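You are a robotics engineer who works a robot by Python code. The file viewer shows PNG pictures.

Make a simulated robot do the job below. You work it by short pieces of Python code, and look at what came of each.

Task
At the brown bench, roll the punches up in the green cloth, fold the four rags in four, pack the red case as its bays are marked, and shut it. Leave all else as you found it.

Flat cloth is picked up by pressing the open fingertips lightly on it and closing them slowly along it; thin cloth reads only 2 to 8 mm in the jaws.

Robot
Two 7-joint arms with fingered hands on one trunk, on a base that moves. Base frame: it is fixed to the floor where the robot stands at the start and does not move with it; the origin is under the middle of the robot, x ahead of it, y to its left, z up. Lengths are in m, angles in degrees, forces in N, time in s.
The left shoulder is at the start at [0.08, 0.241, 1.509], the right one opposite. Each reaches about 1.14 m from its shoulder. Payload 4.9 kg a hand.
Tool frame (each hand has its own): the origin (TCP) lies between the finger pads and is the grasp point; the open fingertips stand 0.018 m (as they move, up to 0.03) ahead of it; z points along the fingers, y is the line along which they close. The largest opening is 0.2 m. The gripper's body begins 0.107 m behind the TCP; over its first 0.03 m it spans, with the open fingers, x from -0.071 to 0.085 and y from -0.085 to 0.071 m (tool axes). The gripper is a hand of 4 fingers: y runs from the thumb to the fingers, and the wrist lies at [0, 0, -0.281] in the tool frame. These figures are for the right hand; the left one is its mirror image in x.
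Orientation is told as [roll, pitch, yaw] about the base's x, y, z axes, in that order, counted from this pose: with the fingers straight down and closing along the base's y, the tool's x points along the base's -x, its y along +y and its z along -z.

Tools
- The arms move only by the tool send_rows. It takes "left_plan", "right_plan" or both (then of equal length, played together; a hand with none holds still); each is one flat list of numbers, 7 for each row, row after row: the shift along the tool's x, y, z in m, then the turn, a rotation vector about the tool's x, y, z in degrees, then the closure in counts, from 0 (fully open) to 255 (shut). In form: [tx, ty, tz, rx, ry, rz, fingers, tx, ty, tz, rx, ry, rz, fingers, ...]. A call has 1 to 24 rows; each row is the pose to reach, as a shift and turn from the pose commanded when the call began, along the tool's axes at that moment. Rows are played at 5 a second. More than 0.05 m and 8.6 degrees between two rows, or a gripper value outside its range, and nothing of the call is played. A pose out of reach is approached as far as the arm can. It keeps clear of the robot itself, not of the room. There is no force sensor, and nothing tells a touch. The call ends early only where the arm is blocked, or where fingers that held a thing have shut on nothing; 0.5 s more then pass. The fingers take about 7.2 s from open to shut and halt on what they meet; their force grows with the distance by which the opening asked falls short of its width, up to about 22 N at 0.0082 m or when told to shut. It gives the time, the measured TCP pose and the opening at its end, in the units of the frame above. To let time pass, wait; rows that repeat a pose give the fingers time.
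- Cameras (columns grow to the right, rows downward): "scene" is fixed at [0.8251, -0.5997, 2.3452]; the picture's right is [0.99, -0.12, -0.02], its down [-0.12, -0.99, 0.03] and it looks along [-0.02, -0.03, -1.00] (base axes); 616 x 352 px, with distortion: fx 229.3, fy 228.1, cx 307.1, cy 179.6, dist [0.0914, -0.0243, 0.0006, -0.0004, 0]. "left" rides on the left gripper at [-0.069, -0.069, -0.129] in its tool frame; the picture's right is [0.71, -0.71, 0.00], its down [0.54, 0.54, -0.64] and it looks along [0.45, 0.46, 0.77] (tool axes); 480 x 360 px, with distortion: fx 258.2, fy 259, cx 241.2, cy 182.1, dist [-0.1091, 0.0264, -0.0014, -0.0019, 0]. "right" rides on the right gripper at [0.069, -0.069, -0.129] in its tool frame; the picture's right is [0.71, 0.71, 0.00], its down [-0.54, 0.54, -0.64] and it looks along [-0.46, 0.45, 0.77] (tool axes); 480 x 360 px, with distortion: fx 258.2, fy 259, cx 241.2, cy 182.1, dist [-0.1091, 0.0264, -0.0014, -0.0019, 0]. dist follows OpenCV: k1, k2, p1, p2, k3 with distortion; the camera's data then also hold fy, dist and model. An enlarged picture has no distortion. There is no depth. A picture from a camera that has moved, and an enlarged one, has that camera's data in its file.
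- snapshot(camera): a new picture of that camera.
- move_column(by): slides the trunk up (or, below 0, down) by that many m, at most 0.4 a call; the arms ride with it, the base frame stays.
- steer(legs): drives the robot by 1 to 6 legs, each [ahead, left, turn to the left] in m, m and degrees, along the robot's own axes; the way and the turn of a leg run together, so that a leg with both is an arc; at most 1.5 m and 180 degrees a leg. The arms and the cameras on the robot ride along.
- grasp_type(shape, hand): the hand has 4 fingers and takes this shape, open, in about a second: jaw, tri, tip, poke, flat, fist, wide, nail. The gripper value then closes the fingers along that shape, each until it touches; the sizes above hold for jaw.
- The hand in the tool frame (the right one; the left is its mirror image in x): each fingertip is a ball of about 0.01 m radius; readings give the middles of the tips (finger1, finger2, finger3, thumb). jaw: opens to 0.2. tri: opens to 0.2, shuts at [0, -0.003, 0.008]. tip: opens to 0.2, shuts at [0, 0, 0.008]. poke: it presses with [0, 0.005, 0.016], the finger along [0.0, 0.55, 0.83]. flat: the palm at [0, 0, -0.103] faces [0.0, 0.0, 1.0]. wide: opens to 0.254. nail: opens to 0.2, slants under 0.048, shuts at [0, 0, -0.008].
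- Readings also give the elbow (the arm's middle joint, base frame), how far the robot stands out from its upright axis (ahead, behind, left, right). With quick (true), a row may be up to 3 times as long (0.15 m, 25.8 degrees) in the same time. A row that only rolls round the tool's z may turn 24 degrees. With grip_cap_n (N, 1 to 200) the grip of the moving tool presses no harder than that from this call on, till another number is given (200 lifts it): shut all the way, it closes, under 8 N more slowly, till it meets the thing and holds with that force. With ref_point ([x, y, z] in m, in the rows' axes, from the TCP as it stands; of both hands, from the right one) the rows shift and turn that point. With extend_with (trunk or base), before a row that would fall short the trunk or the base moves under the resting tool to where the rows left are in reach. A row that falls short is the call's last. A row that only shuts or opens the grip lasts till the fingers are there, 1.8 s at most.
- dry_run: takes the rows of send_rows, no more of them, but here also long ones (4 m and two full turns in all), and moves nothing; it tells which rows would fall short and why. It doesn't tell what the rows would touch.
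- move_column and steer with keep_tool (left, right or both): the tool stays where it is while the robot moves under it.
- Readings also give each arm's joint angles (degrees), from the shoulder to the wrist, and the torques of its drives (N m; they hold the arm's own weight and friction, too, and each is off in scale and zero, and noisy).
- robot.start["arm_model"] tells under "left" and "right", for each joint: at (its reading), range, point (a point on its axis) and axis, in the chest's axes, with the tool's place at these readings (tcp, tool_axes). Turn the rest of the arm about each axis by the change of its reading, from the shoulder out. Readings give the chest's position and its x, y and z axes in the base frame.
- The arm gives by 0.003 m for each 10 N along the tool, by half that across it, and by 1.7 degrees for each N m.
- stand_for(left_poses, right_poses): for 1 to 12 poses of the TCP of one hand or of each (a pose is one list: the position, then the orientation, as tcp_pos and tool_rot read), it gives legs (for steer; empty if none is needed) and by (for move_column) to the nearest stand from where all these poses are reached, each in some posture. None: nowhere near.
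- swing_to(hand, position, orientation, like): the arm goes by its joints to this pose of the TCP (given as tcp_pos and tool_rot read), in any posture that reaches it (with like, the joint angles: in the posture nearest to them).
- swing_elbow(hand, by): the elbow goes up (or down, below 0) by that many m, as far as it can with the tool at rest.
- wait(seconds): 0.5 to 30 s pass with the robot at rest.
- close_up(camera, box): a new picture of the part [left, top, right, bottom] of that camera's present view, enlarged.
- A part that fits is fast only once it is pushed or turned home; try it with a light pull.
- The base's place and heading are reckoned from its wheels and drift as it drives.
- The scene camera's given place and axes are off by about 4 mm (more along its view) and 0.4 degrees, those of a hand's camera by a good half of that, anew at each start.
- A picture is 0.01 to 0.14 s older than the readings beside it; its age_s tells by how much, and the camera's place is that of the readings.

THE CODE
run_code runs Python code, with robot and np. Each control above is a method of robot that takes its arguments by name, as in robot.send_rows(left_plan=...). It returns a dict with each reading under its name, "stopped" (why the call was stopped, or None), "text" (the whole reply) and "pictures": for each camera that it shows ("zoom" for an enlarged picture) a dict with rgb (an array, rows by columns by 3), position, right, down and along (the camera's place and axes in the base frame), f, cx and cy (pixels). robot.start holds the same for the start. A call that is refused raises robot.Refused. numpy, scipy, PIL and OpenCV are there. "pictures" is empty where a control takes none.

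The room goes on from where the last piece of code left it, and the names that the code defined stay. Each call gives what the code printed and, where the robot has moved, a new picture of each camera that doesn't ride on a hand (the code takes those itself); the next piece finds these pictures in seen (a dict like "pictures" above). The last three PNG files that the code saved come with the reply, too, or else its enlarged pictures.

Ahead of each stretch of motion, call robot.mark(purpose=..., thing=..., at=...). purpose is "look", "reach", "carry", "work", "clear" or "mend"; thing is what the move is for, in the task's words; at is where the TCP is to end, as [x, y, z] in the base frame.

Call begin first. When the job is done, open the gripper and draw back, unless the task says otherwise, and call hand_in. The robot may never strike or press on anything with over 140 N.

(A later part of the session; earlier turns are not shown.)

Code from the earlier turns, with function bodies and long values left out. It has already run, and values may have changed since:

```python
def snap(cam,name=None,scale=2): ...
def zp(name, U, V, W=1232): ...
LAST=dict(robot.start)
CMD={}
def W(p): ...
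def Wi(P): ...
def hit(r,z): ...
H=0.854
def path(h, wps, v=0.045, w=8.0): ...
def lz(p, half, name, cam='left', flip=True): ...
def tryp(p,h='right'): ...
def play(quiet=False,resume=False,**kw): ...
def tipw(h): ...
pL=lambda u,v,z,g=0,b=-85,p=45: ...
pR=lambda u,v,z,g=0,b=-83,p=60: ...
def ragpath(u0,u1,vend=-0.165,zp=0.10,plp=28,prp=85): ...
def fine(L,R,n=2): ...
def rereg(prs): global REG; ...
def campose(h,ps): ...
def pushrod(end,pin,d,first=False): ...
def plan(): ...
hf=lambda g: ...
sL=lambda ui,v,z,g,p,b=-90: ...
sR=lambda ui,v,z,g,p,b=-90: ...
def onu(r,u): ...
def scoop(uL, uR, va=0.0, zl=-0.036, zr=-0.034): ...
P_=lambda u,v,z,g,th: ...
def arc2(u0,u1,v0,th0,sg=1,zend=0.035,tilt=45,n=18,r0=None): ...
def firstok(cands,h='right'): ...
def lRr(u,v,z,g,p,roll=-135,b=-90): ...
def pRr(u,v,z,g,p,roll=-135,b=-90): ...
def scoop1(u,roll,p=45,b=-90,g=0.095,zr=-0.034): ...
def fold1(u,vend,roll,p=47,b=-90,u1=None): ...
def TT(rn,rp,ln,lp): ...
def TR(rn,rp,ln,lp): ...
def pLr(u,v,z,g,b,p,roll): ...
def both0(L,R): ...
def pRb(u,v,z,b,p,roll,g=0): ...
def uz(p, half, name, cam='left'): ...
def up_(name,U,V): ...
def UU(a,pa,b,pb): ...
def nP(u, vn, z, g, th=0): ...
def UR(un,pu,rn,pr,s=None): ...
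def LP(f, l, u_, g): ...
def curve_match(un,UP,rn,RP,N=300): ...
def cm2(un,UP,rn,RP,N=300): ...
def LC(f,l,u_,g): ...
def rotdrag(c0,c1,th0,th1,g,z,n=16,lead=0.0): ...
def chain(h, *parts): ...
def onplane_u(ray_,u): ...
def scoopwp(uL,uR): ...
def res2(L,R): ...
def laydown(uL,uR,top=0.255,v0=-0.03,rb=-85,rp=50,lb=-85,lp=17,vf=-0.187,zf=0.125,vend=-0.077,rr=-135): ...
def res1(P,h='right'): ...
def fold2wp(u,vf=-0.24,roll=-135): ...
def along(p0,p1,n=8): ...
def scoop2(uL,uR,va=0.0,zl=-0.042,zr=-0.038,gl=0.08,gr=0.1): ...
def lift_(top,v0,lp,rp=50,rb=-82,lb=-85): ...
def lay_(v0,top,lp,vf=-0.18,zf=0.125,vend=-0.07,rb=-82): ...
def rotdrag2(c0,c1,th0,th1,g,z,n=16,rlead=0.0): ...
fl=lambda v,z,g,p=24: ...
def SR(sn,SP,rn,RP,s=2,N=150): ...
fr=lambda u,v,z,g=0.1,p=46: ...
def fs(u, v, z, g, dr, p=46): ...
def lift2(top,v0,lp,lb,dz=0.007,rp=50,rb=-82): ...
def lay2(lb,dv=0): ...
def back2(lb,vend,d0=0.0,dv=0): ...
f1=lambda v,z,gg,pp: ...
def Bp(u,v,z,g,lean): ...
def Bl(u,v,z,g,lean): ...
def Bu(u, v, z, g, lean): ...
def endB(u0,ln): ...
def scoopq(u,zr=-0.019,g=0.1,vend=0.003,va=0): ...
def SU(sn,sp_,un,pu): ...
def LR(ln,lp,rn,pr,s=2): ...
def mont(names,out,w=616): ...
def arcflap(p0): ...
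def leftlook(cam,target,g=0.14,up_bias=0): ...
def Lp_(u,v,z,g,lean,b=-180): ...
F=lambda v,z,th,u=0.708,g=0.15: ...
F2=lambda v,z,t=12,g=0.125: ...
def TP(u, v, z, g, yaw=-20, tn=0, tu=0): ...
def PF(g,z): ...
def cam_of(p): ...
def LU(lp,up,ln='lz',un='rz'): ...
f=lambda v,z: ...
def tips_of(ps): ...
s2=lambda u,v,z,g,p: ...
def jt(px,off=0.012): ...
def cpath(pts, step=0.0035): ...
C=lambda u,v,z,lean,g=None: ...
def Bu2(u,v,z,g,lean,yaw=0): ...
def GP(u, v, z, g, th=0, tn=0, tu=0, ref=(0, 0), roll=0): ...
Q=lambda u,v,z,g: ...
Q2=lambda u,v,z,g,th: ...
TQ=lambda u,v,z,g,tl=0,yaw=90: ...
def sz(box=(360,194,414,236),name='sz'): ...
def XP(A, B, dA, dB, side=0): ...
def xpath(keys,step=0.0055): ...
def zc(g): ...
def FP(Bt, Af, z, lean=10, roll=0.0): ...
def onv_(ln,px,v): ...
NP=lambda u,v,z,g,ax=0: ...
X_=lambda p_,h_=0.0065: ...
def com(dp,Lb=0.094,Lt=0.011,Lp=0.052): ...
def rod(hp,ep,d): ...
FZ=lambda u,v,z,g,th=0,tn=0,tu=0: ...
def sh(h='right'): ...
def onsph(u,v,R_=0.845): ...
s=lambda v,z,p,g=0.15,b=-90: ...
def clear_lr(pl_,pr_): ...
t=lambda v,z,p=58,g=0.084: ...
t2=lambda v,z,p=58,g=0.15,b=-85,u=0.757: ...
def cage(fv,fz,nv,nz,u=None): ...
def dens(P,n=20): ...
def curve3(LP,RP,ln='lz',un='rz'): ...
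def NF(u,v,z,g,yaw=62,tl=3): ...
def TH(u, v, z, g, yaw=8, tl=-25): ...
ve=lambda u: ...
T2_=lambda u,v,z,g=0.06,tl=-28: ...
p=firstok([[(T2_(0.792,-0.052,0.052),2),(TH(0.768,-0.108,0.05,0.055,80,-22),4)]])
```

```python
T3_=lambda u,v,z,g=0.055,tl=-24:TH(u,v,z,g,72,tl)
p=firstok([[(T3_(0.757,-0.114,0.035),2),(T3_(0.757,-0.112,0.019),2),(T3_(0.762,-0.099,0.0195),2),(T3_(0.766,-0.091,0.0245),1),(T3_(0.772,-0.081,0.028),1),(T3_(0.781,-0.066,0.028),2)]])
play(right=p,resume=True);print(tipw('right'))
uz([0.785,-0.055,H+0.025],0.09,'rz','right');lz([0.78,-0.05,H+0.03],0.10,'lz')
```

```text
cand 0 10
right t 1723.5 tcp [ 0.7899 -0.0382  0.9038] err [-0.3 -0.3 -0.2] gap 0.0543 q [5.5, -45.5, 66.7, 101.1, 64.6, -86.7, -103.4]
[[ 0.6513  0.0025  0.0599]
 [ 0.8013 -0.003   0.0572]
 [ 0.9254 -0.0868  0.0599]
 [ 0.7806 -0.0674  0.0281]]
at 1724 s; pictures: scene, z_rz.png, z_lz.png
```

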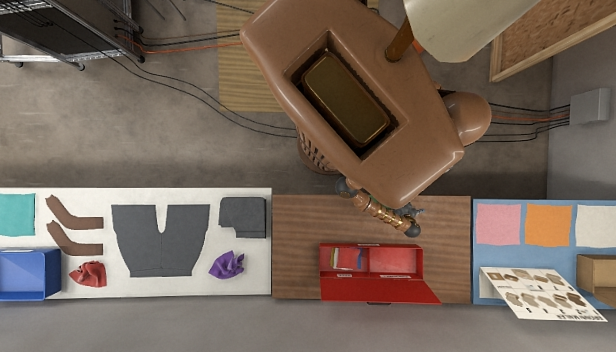

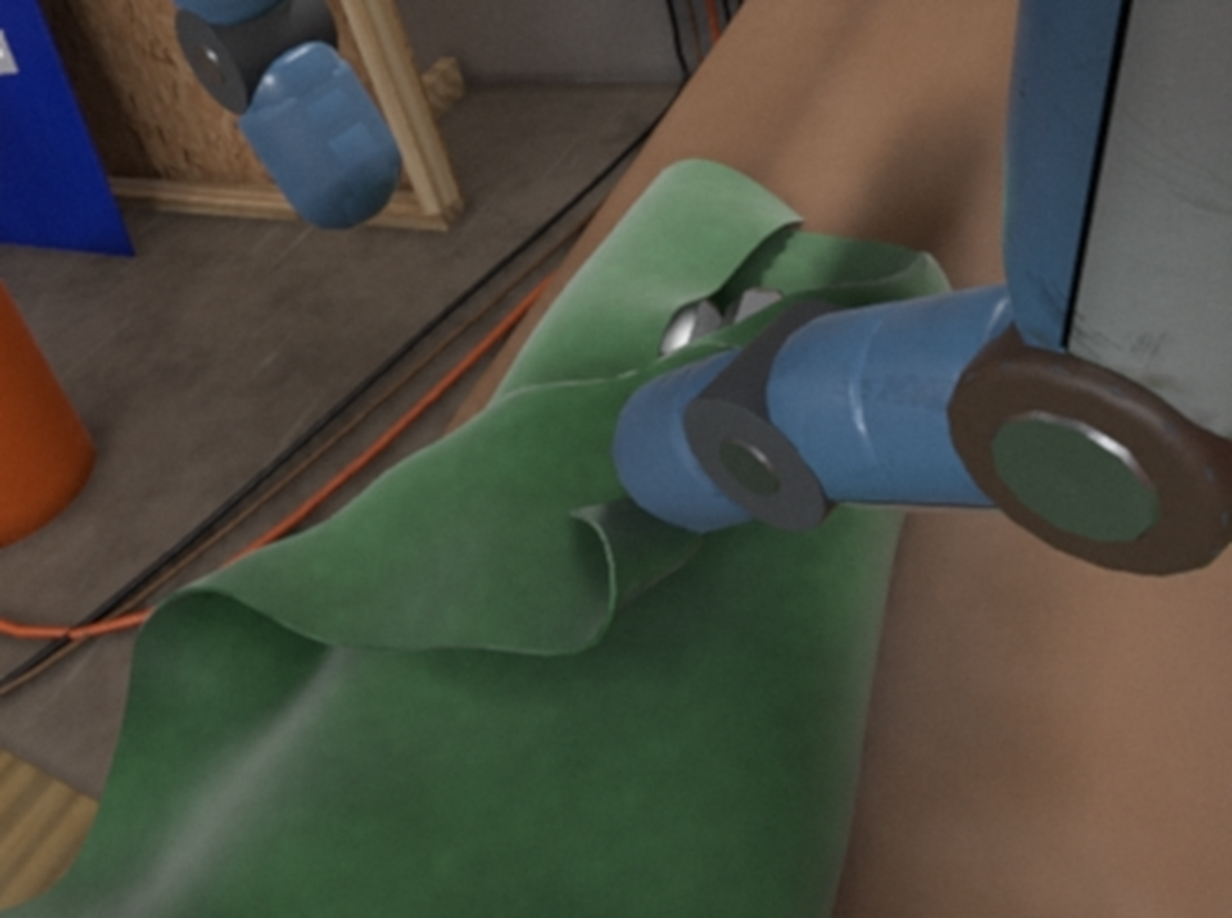

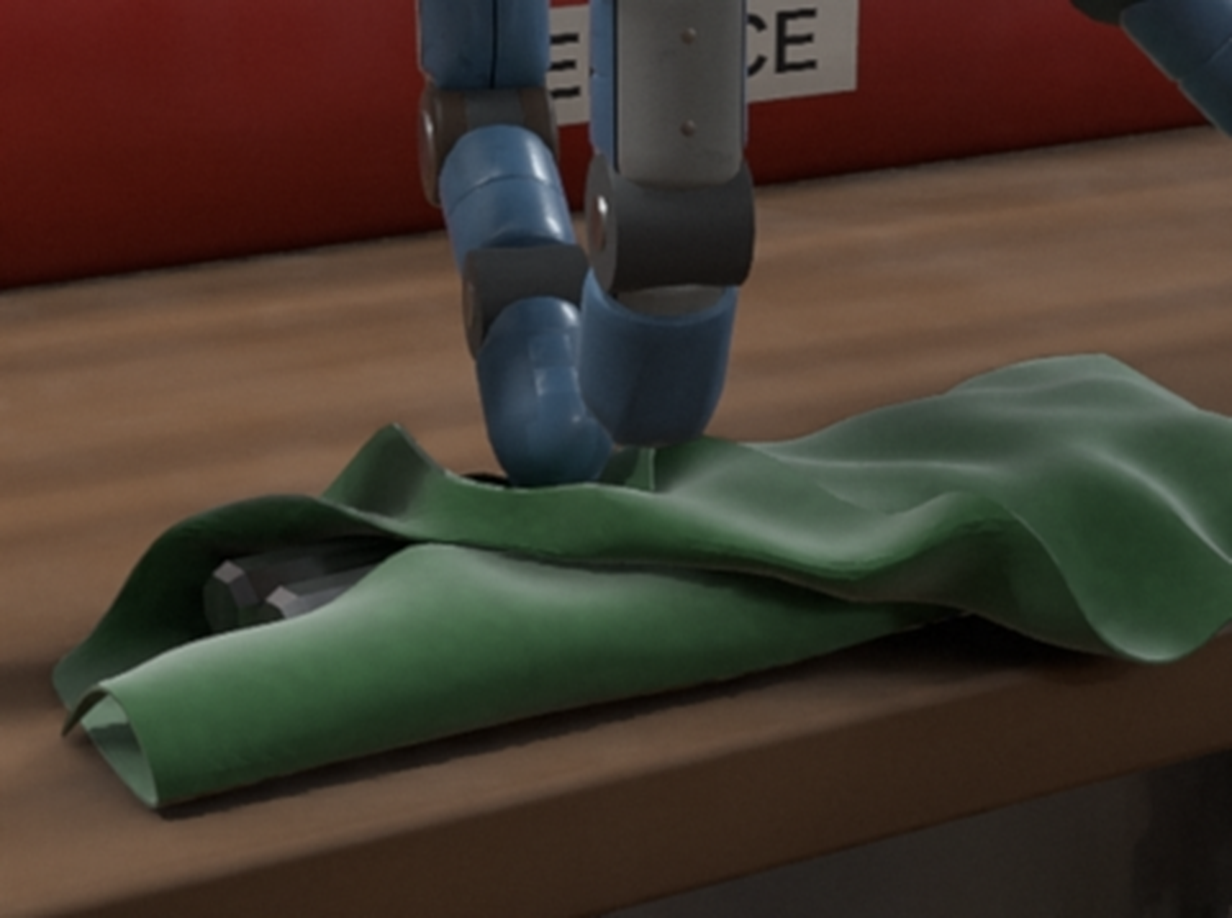

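```python
p=firstok([[(T3_(0.781,-0.066,0.0255),1),(T3_(0.790,-0.050,0.0238),2),(T3_(0.799,-0.034,0.0232),2)]])
play(right=p,resume=True);print(tipw('right'))
uz([0.795,-0.035,H+0.025],0.09,'rz','right');lz([0.785,-0.04,H+0.03],0.10,'lz')
```

```text
cand 0 5
right t 1724.9 tcp [ 0.8084 -0.0056  0.8992] err [0.3 0.2 0. ] gap 0.0546 q [6.3, -44.1, 63.4, 104.0, 62.4, -85.9, -99.9]
[[ 0.6698  0.0351  0.0553]
 [ 0.8198  0.0296  0.0526]
 [ 0.9439 -0.0542  0.0553]
 [ 0.7991 -0.0348  0.0235]]
at 1725 s; pictures: scene, z_rz.png, z_lz.png
```

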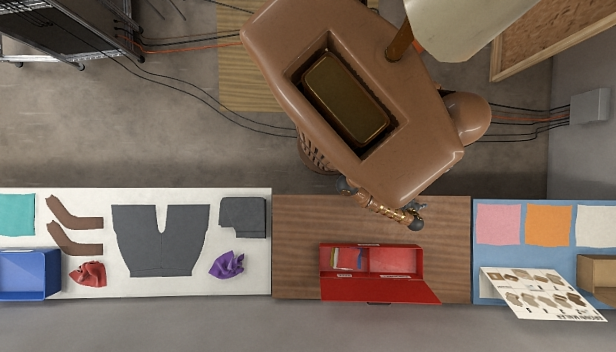

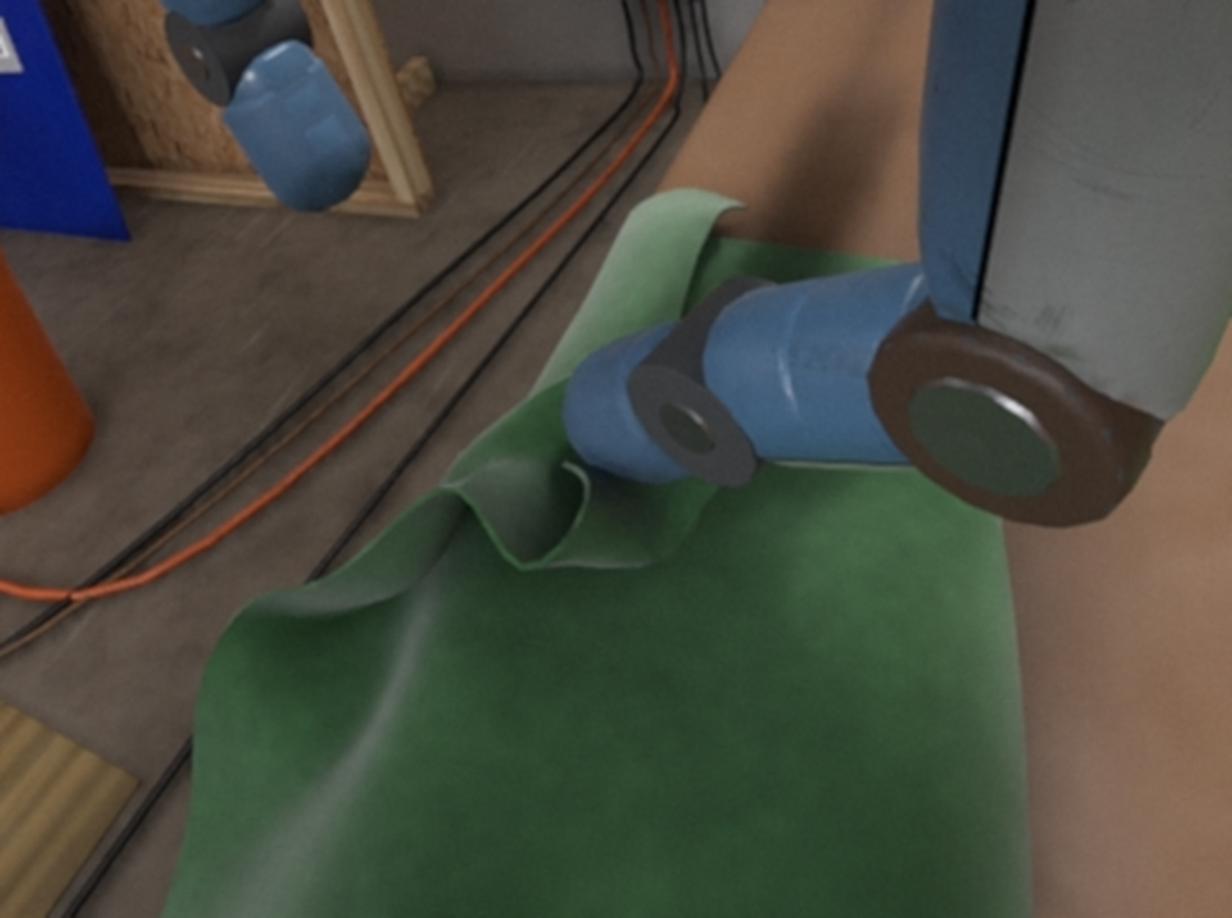

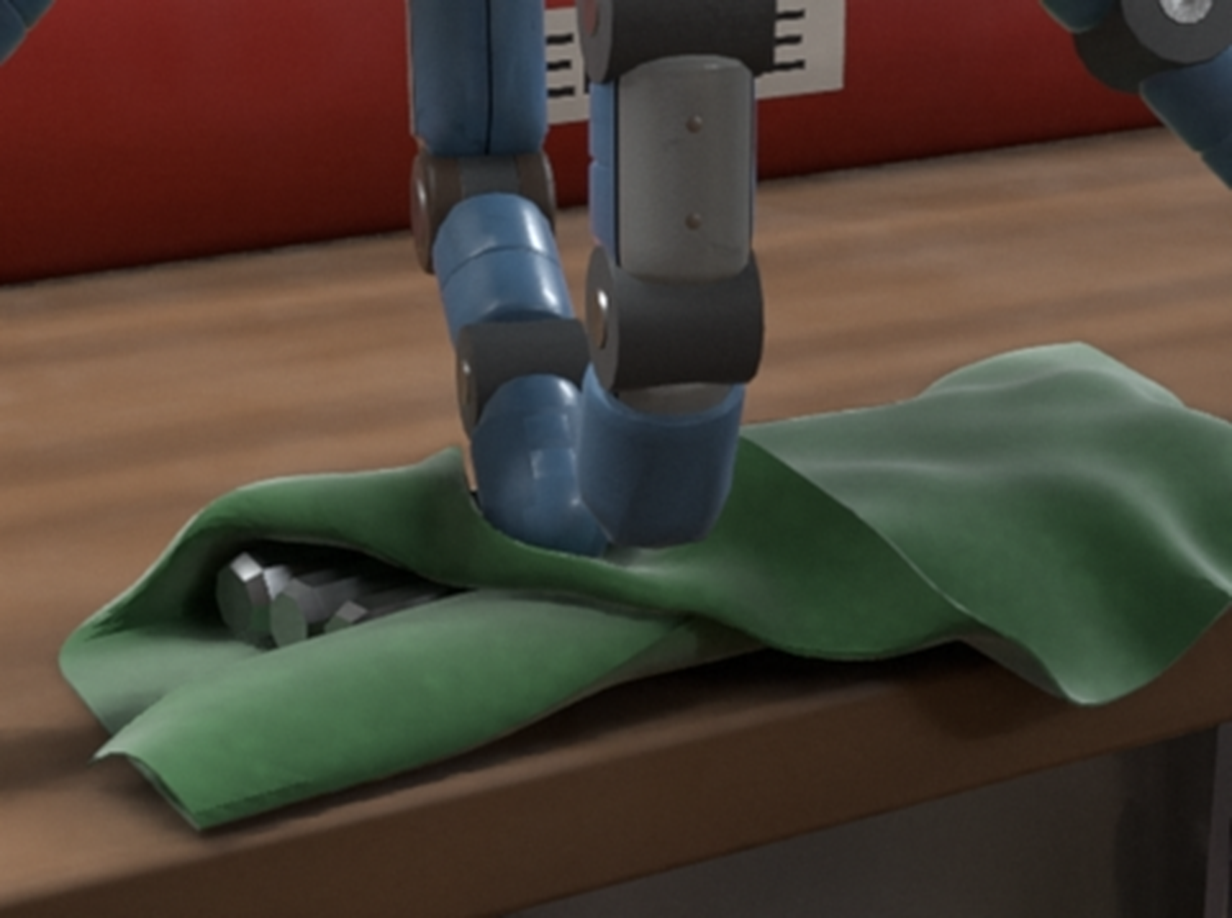

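```python
p=firstok([[(T3_(0.797,-0.037,0.05),2),(TH(0.775,-0.075,0.06,0.055,72,-12),2)]])
play(right=p,resume=True);print(tipw('right'))
uz([0.79,-0.035,H+0.025],0.10,'rz','right');lz([0.785,-0.04,H+0.025],0.115,'lz')
```

```text
cand 0 4
right t 1726.4 tcp [ 0.7854 -0.0437  0.9295] err [-0.  -0.6  0.2] gap 0.0546 q [7.6, -48.0, 62.8, 111.9, 53.2, -86.8, -94.0]
[[ 0.6476 -0.0006  0.0864]
 [ 0.7971 -0.0077  0.0751]
 [ 0.9215 -0.0905  0.0862]
 [ 0.7748 -0.0765  0.0606]]
at 1726 s; pictures: scene, z_rz.png, z_lz.png
```

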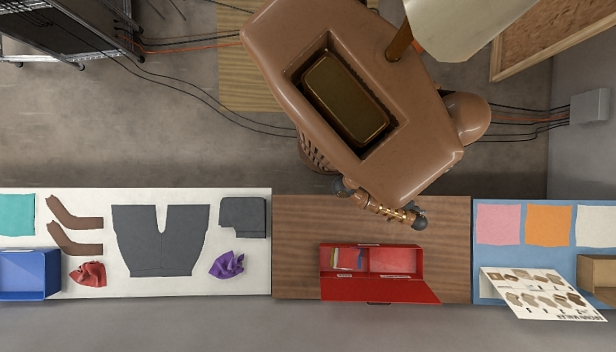

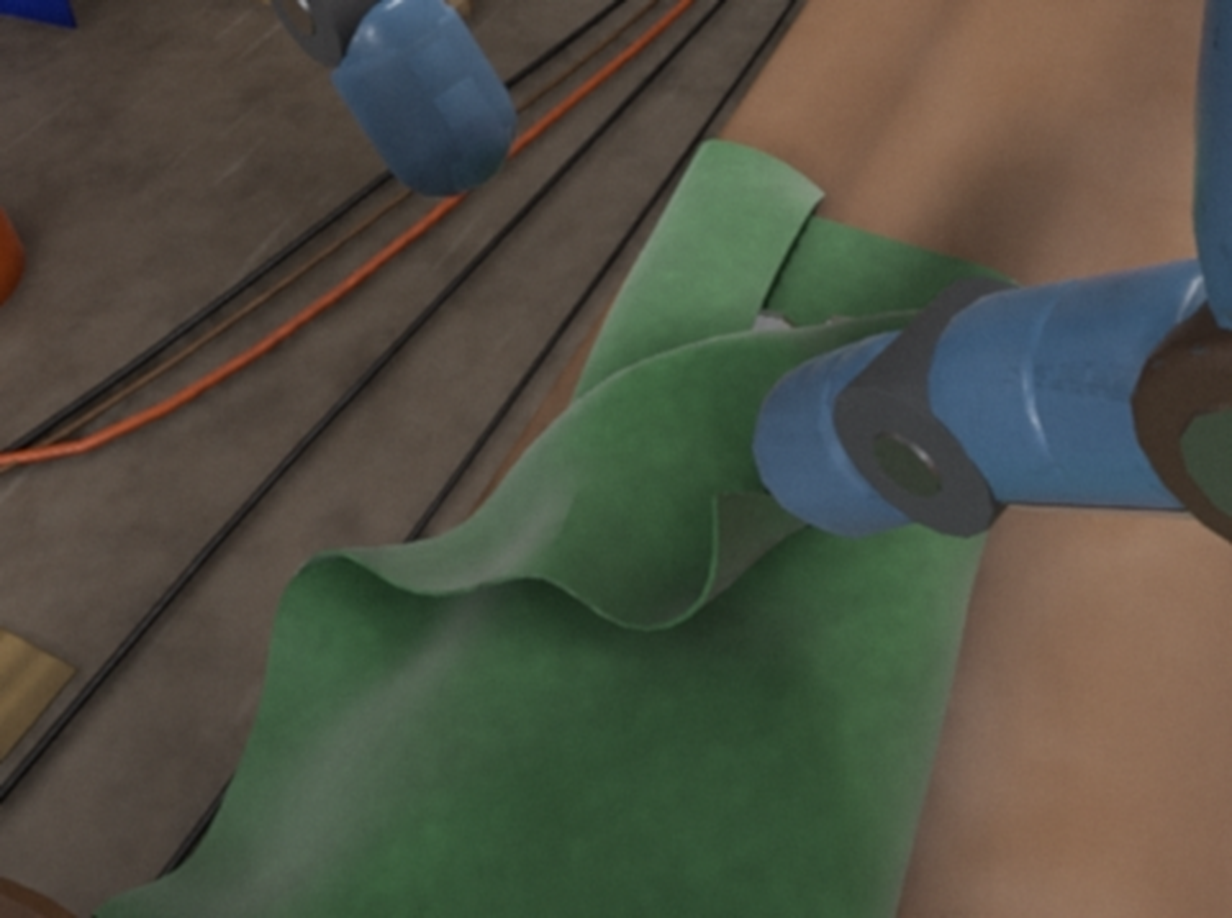

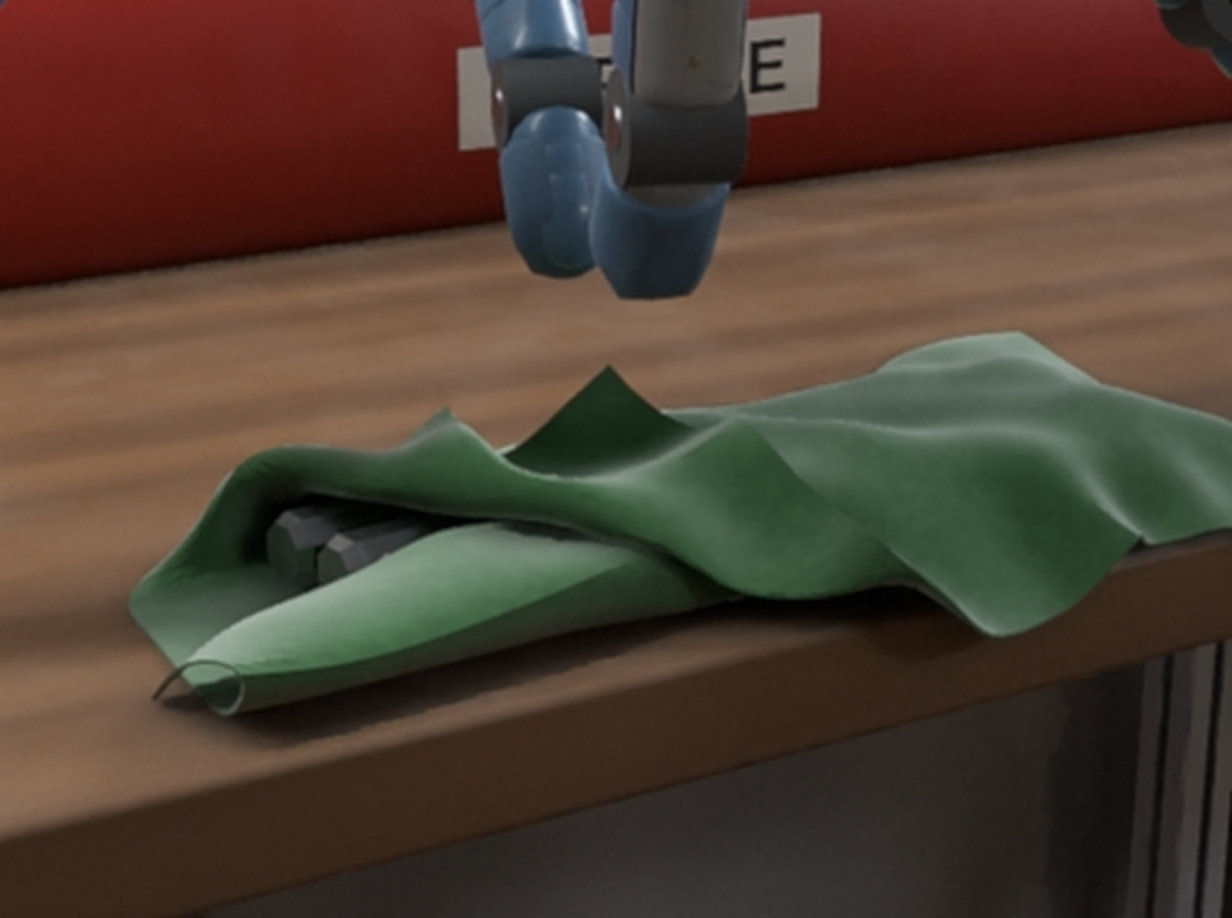

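```python
T_=LU((608,366),(716,494));LU((745,420),(535,578));LU((152,700),(824,193));LU((235,712),(710,142))
hem=curve3([(608,366),(630,388),(660,410),(690,425),(745,420)],[(716,550),(708,595),(680,622),(640,628),(600,610)])
hem=curve3([(608,366),(580,392),(550,420),(510,455)],[(740,494),(765,494)])
print(X_((805,527),0.022),X_((760,560),0.022))
```

```text
(608, 366) (716, 494) [ 0.7773 -0.0585  0.037 ] 0.0021
(745, 420) (535, 578) [ 0.7591 -0.0364  0.0286] 0.0015
(152, 700) (824, 193) [ 0.883  -0.0358 -0.0009] 0.0023
(235, 712) (710, 142) [ 0.8806 -0.0077  0.0078] 0.0039
(716, 550) [610. 368.] [ 0.7722 -0.0623  0.0342] 0.0
(708, 595) [629. 387.] [ 0.7676 -0.0627  0.0295] 0.0
(680, 622) [654. 406.] [ 0.7638 -0.0595  0.0259] 0.0001
(640, 628) [678. 419.] [ 0.7614 -0.0539  0.0242] 0.0001
(600, 610) [696. 424.] [ 0.7614 -0.0474  0.0248] 0.0001
(740, 494) [556. 414.] [ 0.7862 -0.0596  0.0276] 0.0
(765, 494) [532. 436.] [ 0.7903 -0.0619  0.0233] 0.0
[ 0.7877 -0.0695] [ 0.7797 -0.0653]
at 1726 s; pictures: none, as the robot has not moved
```

```python
robot.mark(purpose='reach',thing='green cloth: right corner of the far flap',at=W([0.776,-0.057,H+0.033]).tolist())
p=firstok([[(TP(0.776,-0.057,0.05,0.034,80,0,6),4),(TP(0.776,-0.057,0.0255,0.03,80,0,6),3)]])
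play(right=p,resume=True);print(tipw('right'))
uz([0.778,-0.055,H+0.025],0.06,'rz0','right')
play(right=[TP(0.776,-0.057,0.0255,0.0,80,0,6)],grip_cap_n=20,resume=True);print(tipw('right'))
robot.mark(purpose='work',thing='green cloth: right corner of the far flap over the punches',at=W([0.85,0.025,H+0.035]).tolist())
p=firstok([[(TP(0.779,-0.052,0.04,0.0,80,0,8),2),(TP(0.79,-0.038,0.058,0.0,80,0,12),2)]])
play(right=p,resume=True)
uz([0.79,-0.035,H+0.035],0.09,'rz','right');lz([0.785,-0.04,H+0.03],0.115,'lz')
```

```text
cand 0 7
right t 1728.2 tcp [ 0.7763 -0.0562  0.8871] err [ 0.2 -0.1 -0.4] gap 0.0306 q [7.3, -49.4, 51.4, 114.4, 30.7, -80.3, -90.4]
[[ 0.6344 -0.0296  0.0436]
 [ 0.7794 -0.0387  0.0255]
 [ 0.9182 -0.08    0.0443]
 [ 0.7723 -0.0791  0.0292]]
right t 1730.4 tcp [ 0.7764 -0.0561  0.8877] err [0.3 0.  0.2] gap 0.0 q [7.3, -49.4, 51.5, 114.5, 30.8, -80.4, -90.4]
[[ 0.6476 -0.0338  0.0359]
 [ 0.776  -0.052   0.0214]
 [ 0.904  -0.0785  0.0359]
 [ 0.7756 -0.065   0.0245]]
cand 0 4
right t 1731.6 tcp [ 0.7909 -0.0356  0.92  ] err [0.7 0.7 0.2] gap 0.0 q [6.6, -49.1, 48.6, 121.6, 22.6, -86.5, -83.4]
at 1733 s; pictures: scene, z_rz0.png, z_rz.png, z_lz.png
```

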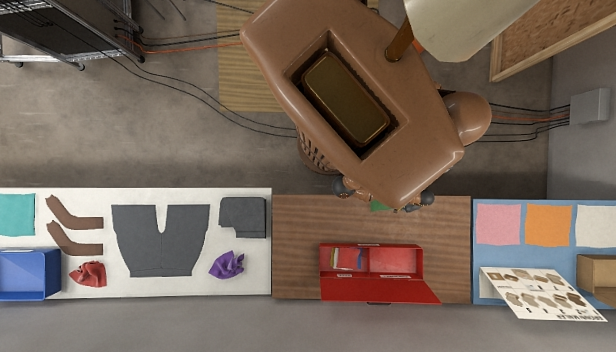

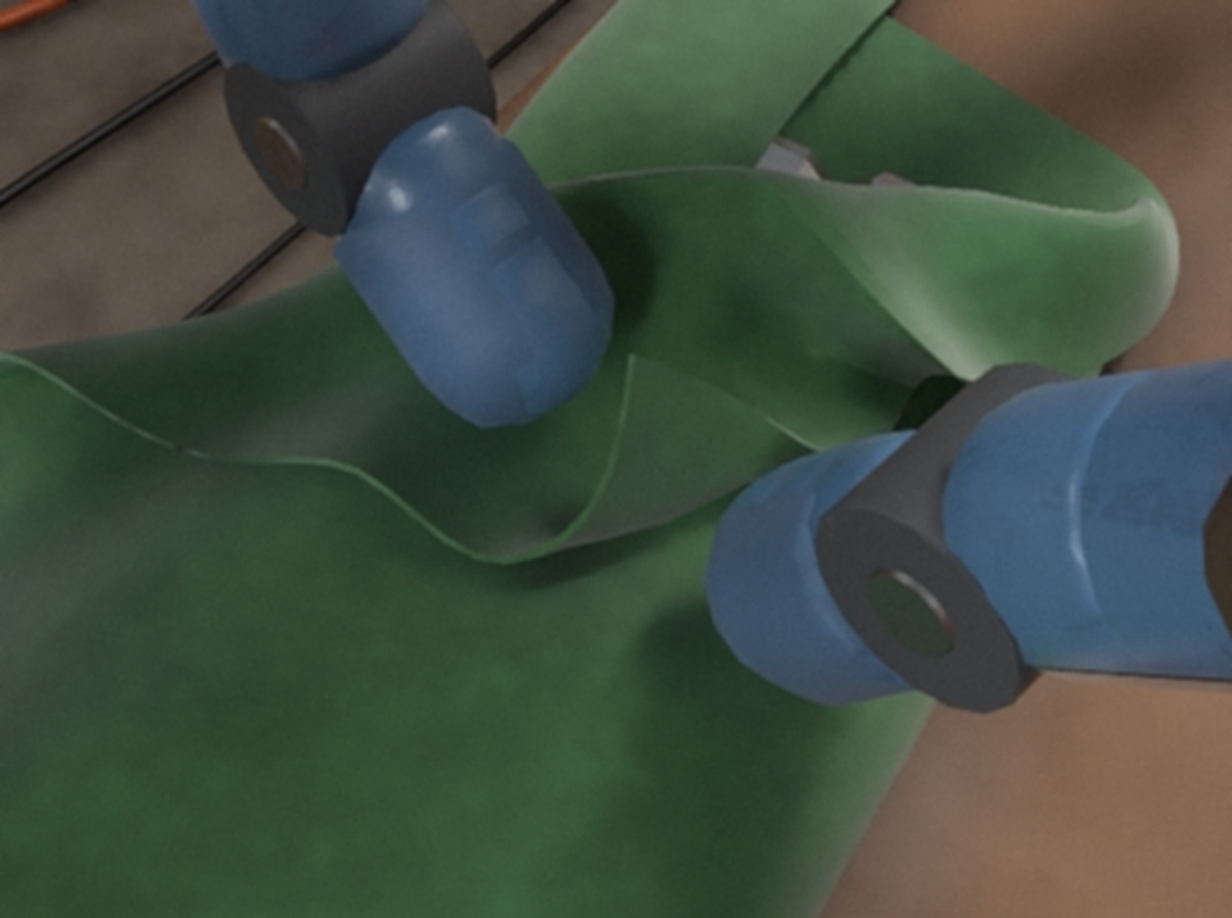

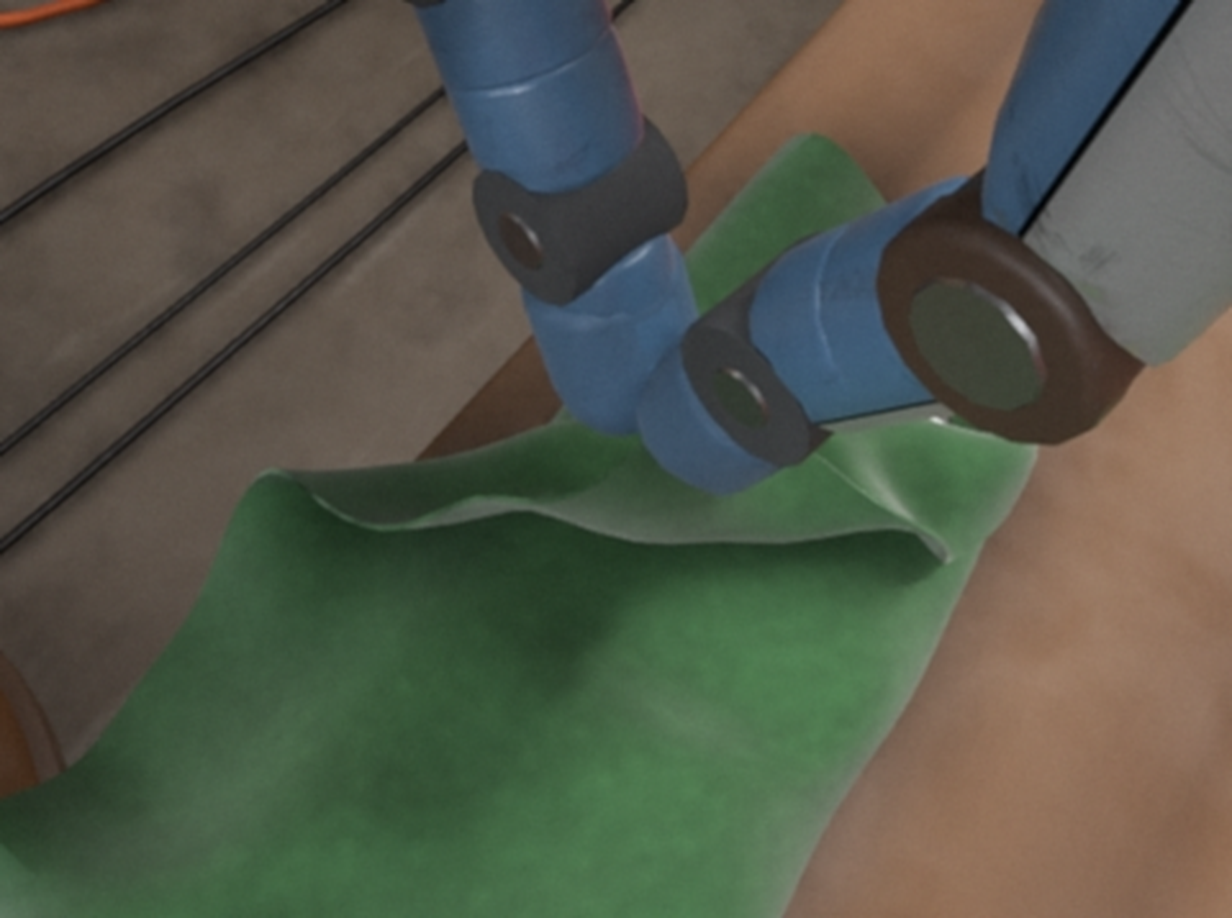

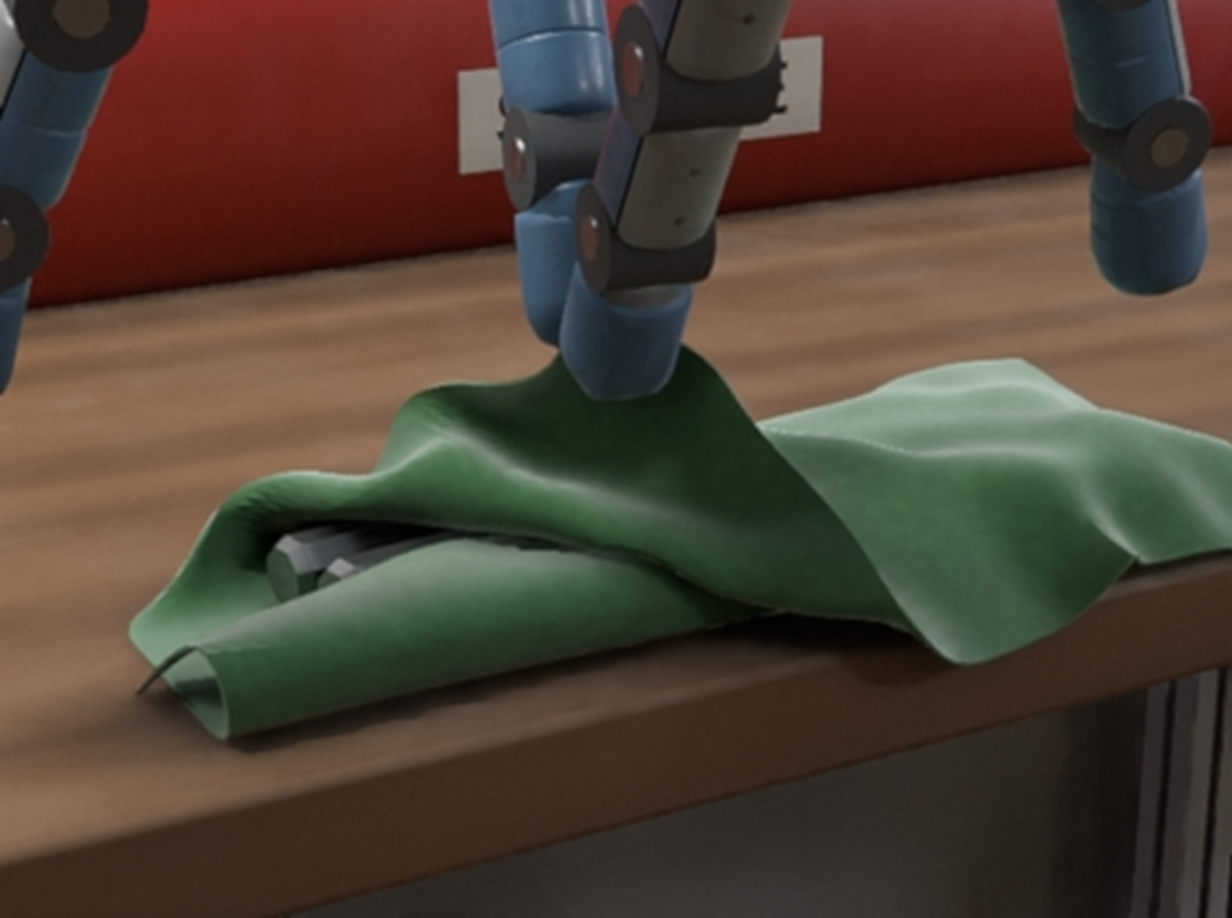

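```python
import inspect
lz([0.76,-0.05,H+0.02],0.16,'a')
snap('right','r')
sz((345,192,425,238))
print(Wi(np.array(LAST['right_tcp_pos'])),LAST['right_finger_gap'])
```

```text
[ 0.7909 -0.0356  0.92  ] 0.0
at 1733 s; pictures: z_a.png, s_r.png, z_sz.png
```

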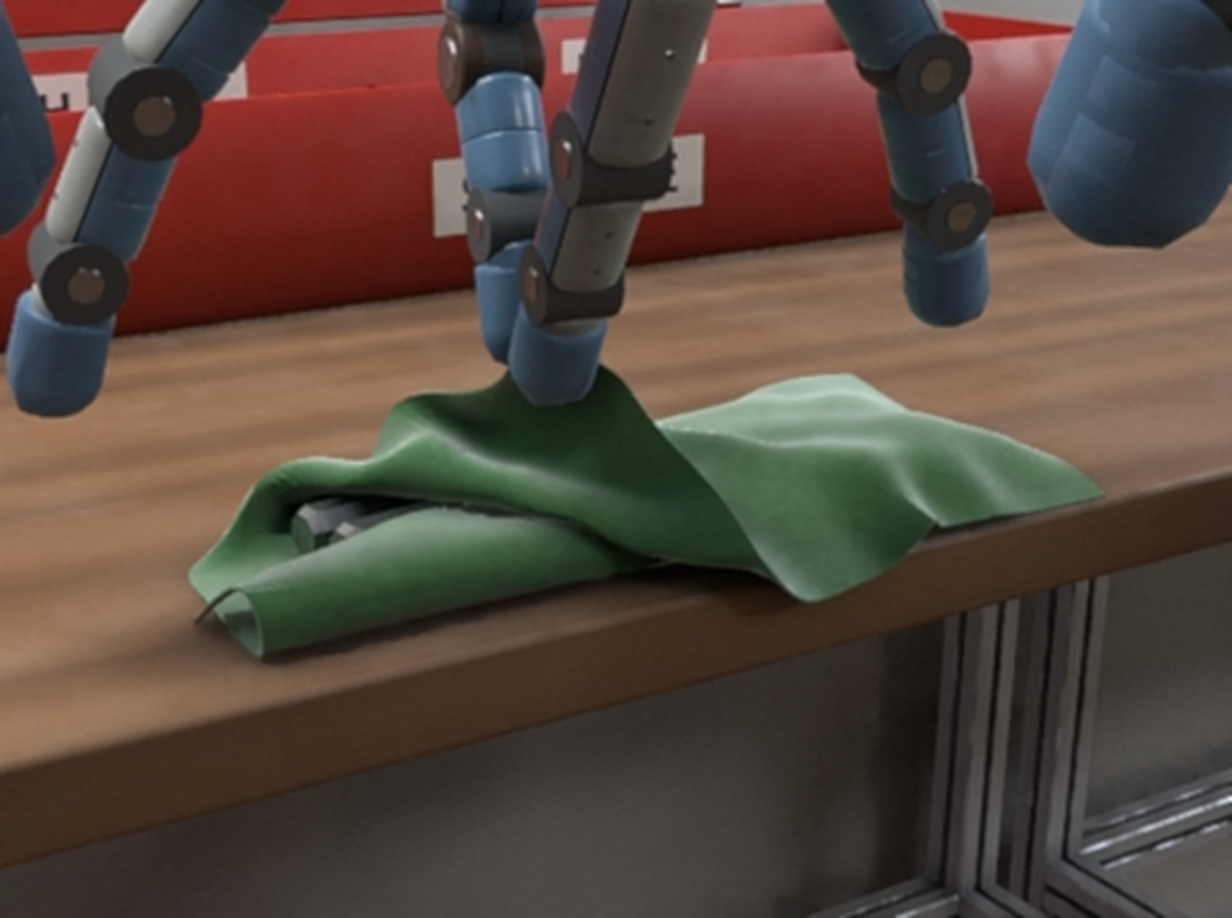

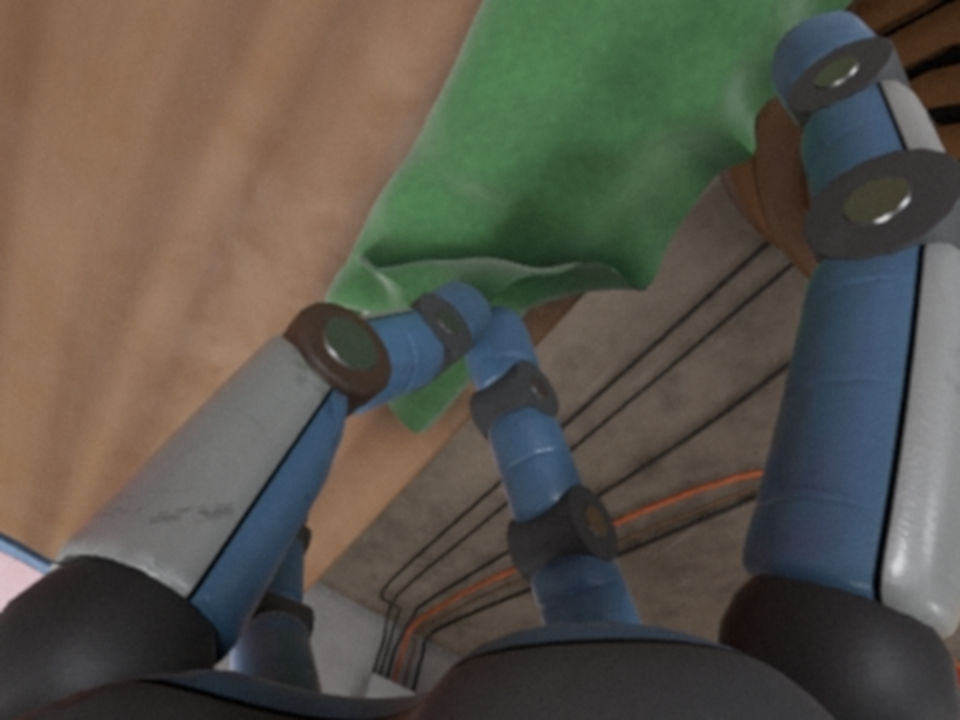

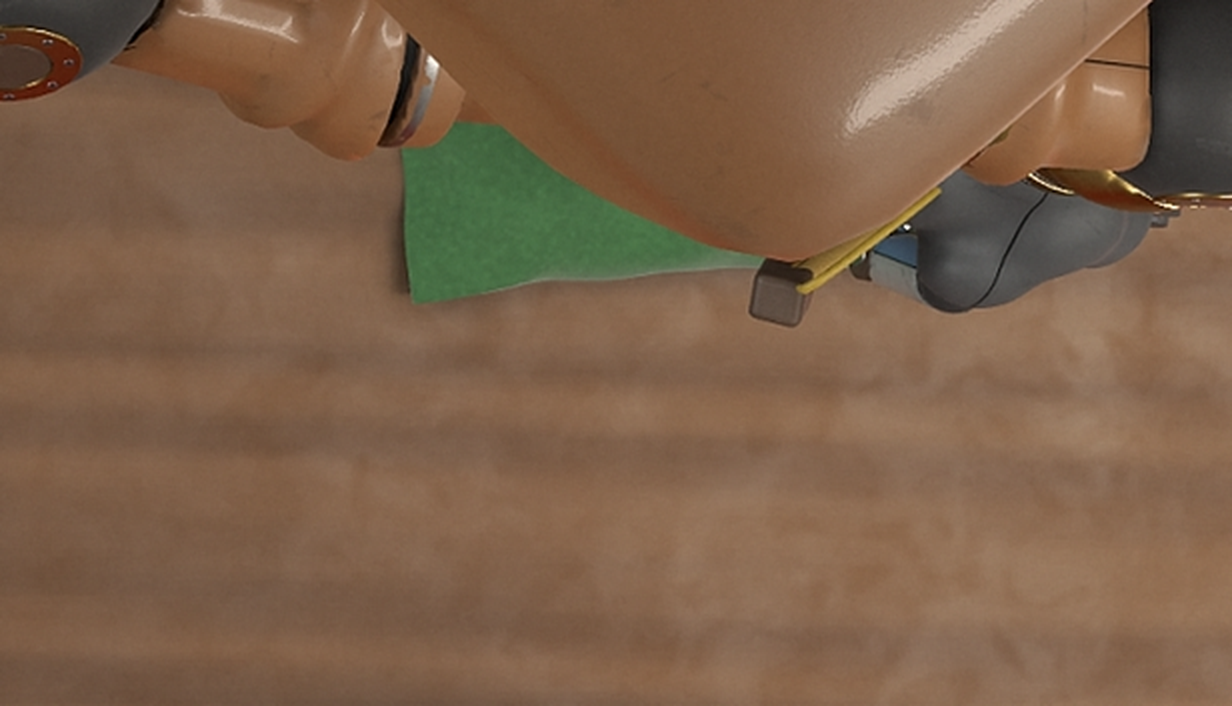

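```python
robot.mark(purpose='work',thing='green cloth: lay the outer flap over the punches',at=list(W([0.84,0.012,H+0.035])))
p=firstok([[TP(0.812,-0.018,0.058,0.0,82,0,24),TP(0.832,0.002,0.045,0.0,84,0,36)]])
print(clear_lr(CMD['left'],p))
p=path('right',[(TP(0.812,-0.018,0.058,0.0,82,0,24),4),(TP(0.832,0.002,0.045,0.0,84,0,36),4)])
play(right=p,resume=True)
lz([0.76,-0.05,H+0.02],0.16,'a')
snap('right','r')
```

```text
cand 0 4
0.038161640282177375
right t 1735.0 tcp [0.832  0.0071 0.9044] err [-0.4  0.5 -1.1] gap 0.0 q [-1.4, -42.4, 32.9, 119.5, -12.3, -95.8, -68.4]
at 1735 s; pictures: scene, z_a.png, s_r.png
```

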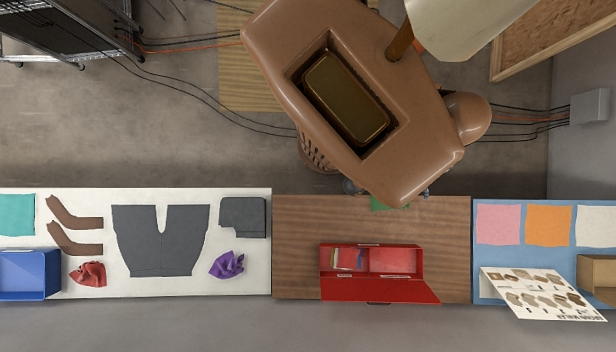

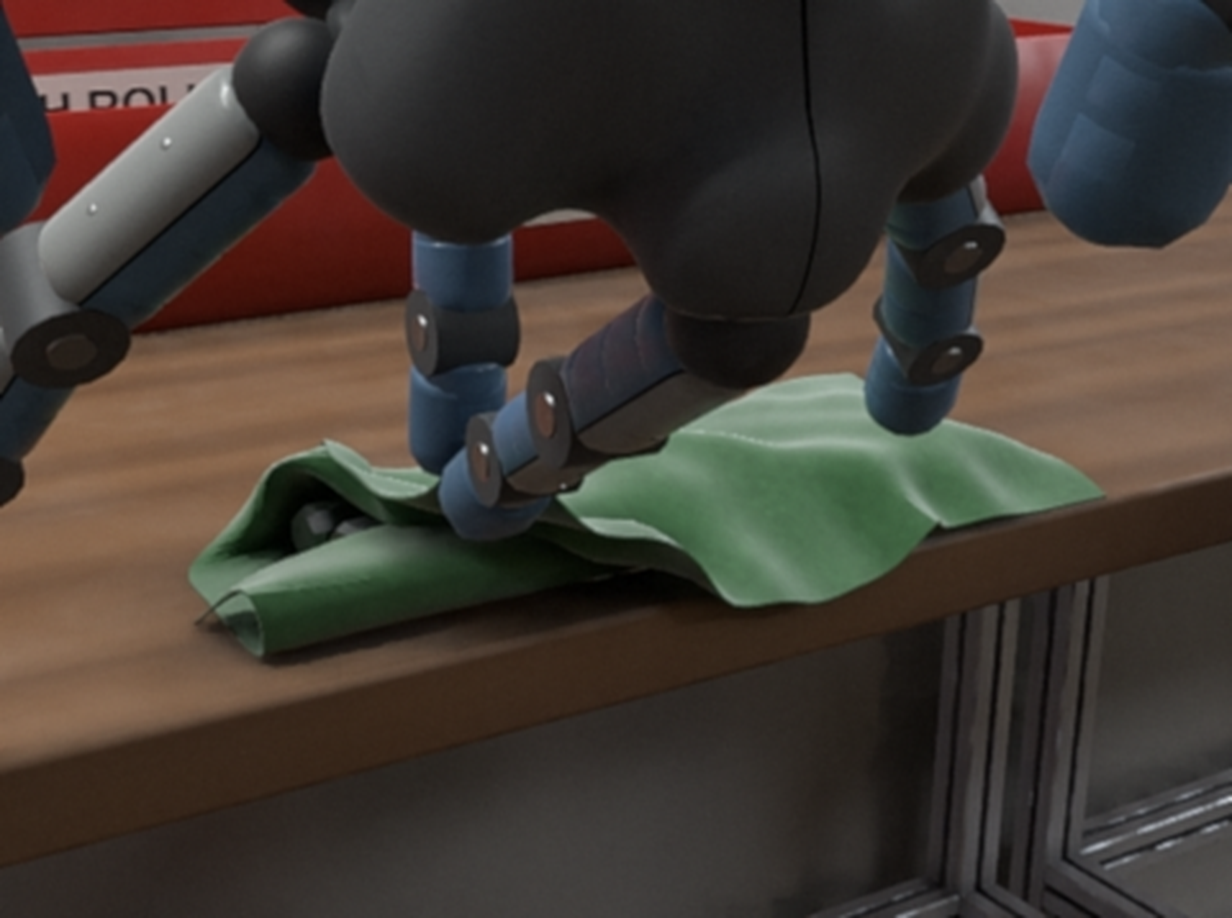

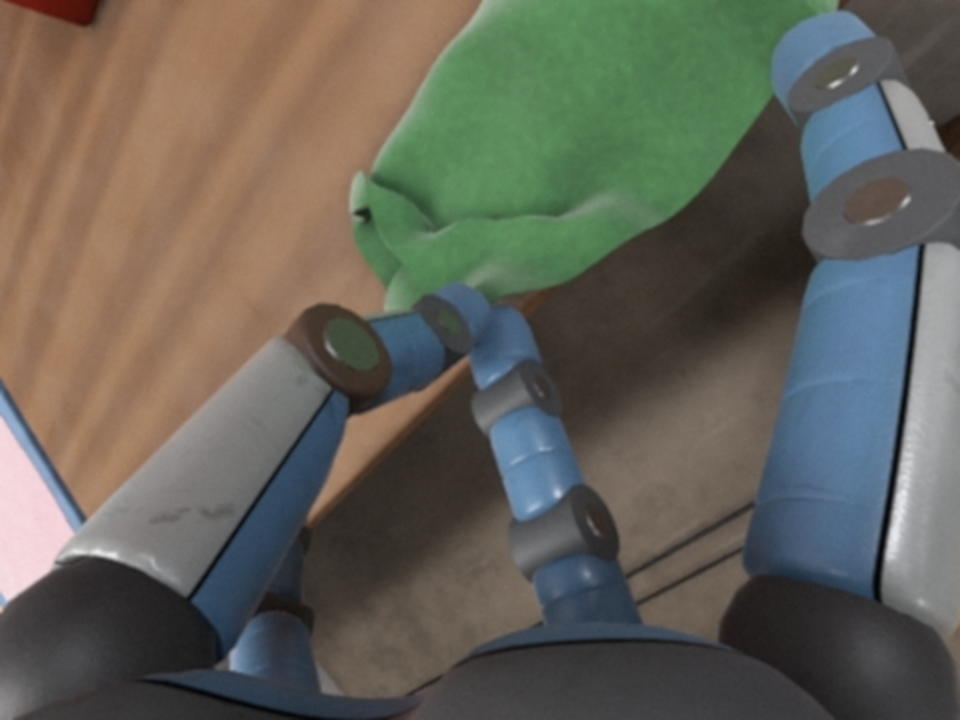

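```python
wp=[(TP(0.845,0.014,0.038,0.0,84,0,38),3),(TP(0.856,0.024,0.028,0.0,84,0,38),3)]
p=firstok([wp]);c=clear_lr(CMD['left'],p);print(c)
if c>0.008:
    play(right=p,resume=True)
    lz([0.76,-0.05,H+0.02],0.16,'a')
    snap('right','r')
```

```text
cand 0 6
0.0008682335597847701
at 1735 s; pictures: scene
```

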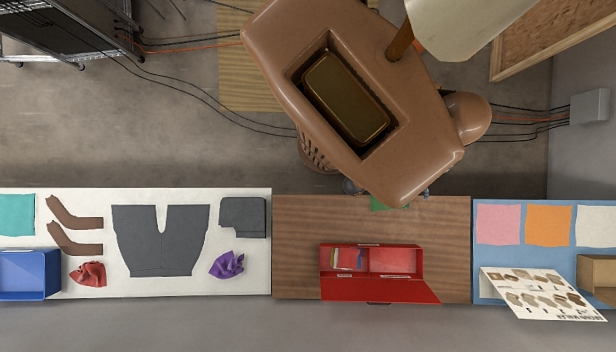

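```python
import linecache
UC=0.777;BB=-90
wp=[(TP(0.845,0.014,0.038,0.0,84,0,38),3),(TP(0.856,0.024,0.028,0.0,84,0,38),3)]
p=path('right',wp)
rk=cpath([(-0.096,0.011,0.013,-0.02),(-0.064,0.0112,0.012,-0.022),(-0.042,0.0112,0.0105,-0.018),(-0.022,0.0112,0.0098,-0.0155)])
for cam in [(1.07,0.40,0.17),(1.08,0.36,0.16),(1.10,0.33,0.15),(1.12,0.30,0.14),(1.06,0.41,0.19),(1.13,0.36,0.12)]:
    L=leftlook(cam,(0.77,-0.06,0.0),0.16)
    pl=path('left',[L])
    print(cam,round(clear_lr(L,p),3),round(clear_lr(L,rk),3),tryp(pl,'left'),Wi(L[0]).round(3))
```

```text
['left hand would fall short: row 2 (row 2: the arm is stretched; short by 0.024 m and 1.0 degrees; the last pose is in reach with the trunk moved by -0'] left hand would fall short: row 2 (row 2: the arm is stretched; short by 0.024 m and 1.0 degrees; the last pose is in reach with the trunk moved by -0.05 m; with extend_with the robot looks for a place from which the rows are in reach)
(1.07, 0.4, 0.17) 0.039 0.095 False [0.988 0.272 0.969]
['left hand would fall short: row 1 (row 1: the arm is stretched; short by 0.032 m and 4.0 degrees; the last pose is in reach with the trunk moved by -0'] left hand would fall short: row 1 (row 1: the arm is stretched; short by 0.032 m and 4.0 degrees; the last pose is in reach with the trunk moved by -0.15 m; with extend_with the robot looks for a place from which the rows are in reach)
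(1.08, 0.36, 0.16) 0.029 0.088 False [0.991 0.237 0.959]
['left hand would fall short: row 1, 2 (row 1: the arm is stretched; short by 0.019 m and 3.0 degrees; the last pose is in reach with the trunk moved by'] left hand would fall short: row 1, 2 (row 1: the arm is stretched; short by 0.019 m and 3.0 degrees; the last pose is in reach with the trunk moved by -0.25 m; with extend_with the robot looks for a place from which the rows are in reach)
(1.1, 0.33, 0.15) 0.023 0.095 False [1.002 0.213 0.951]
['left hand would fall short: row 1, 2 (row 1: the arm is stretched; short by 0.03 m and 5.0 degrees; no clear posture reaches the last pose from here; '] left hand would fall short: row 1, 2 (row 1: the arm is stretched; short by 0.03 m and 5.0 degrees; no clear posture reaches the last pose from here; it does with the base 0.0 m ahead and -0.1 to the left and the trunk moved by -0.3; with extend_with the robot looks for a place from which the rows are in reach)
(1.12, 0.3, 0.14) 0.016 0.097 False [1.014 0.189 0.943]
(1.06, 0.41, 0.19) 0.032 0.089 True [0.982 0.282 0.984]
['left hand would fall short: row 1, 2, 3 (row 1: the arm is stretched; short by 0.018 m and 2.0 degrees; no clear posture reaches the last pose from he'] left hand would fall short: row 1, 2, 3 (row 1: the arm is stretched; short by 0.018 m and 2.0 degrees; no clear posture reaches the last pose from here; it does with the base 0.0 m ahead and -0.1 to the left and the trunk moved by -0.3; with extend_with the robot looks for a place from which the rows are in reach)
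(1.13, 0.36, 0.12) 0.065 0.137 False [1.029 0.241 0.932]
at 1735 s; pictures: scene
```

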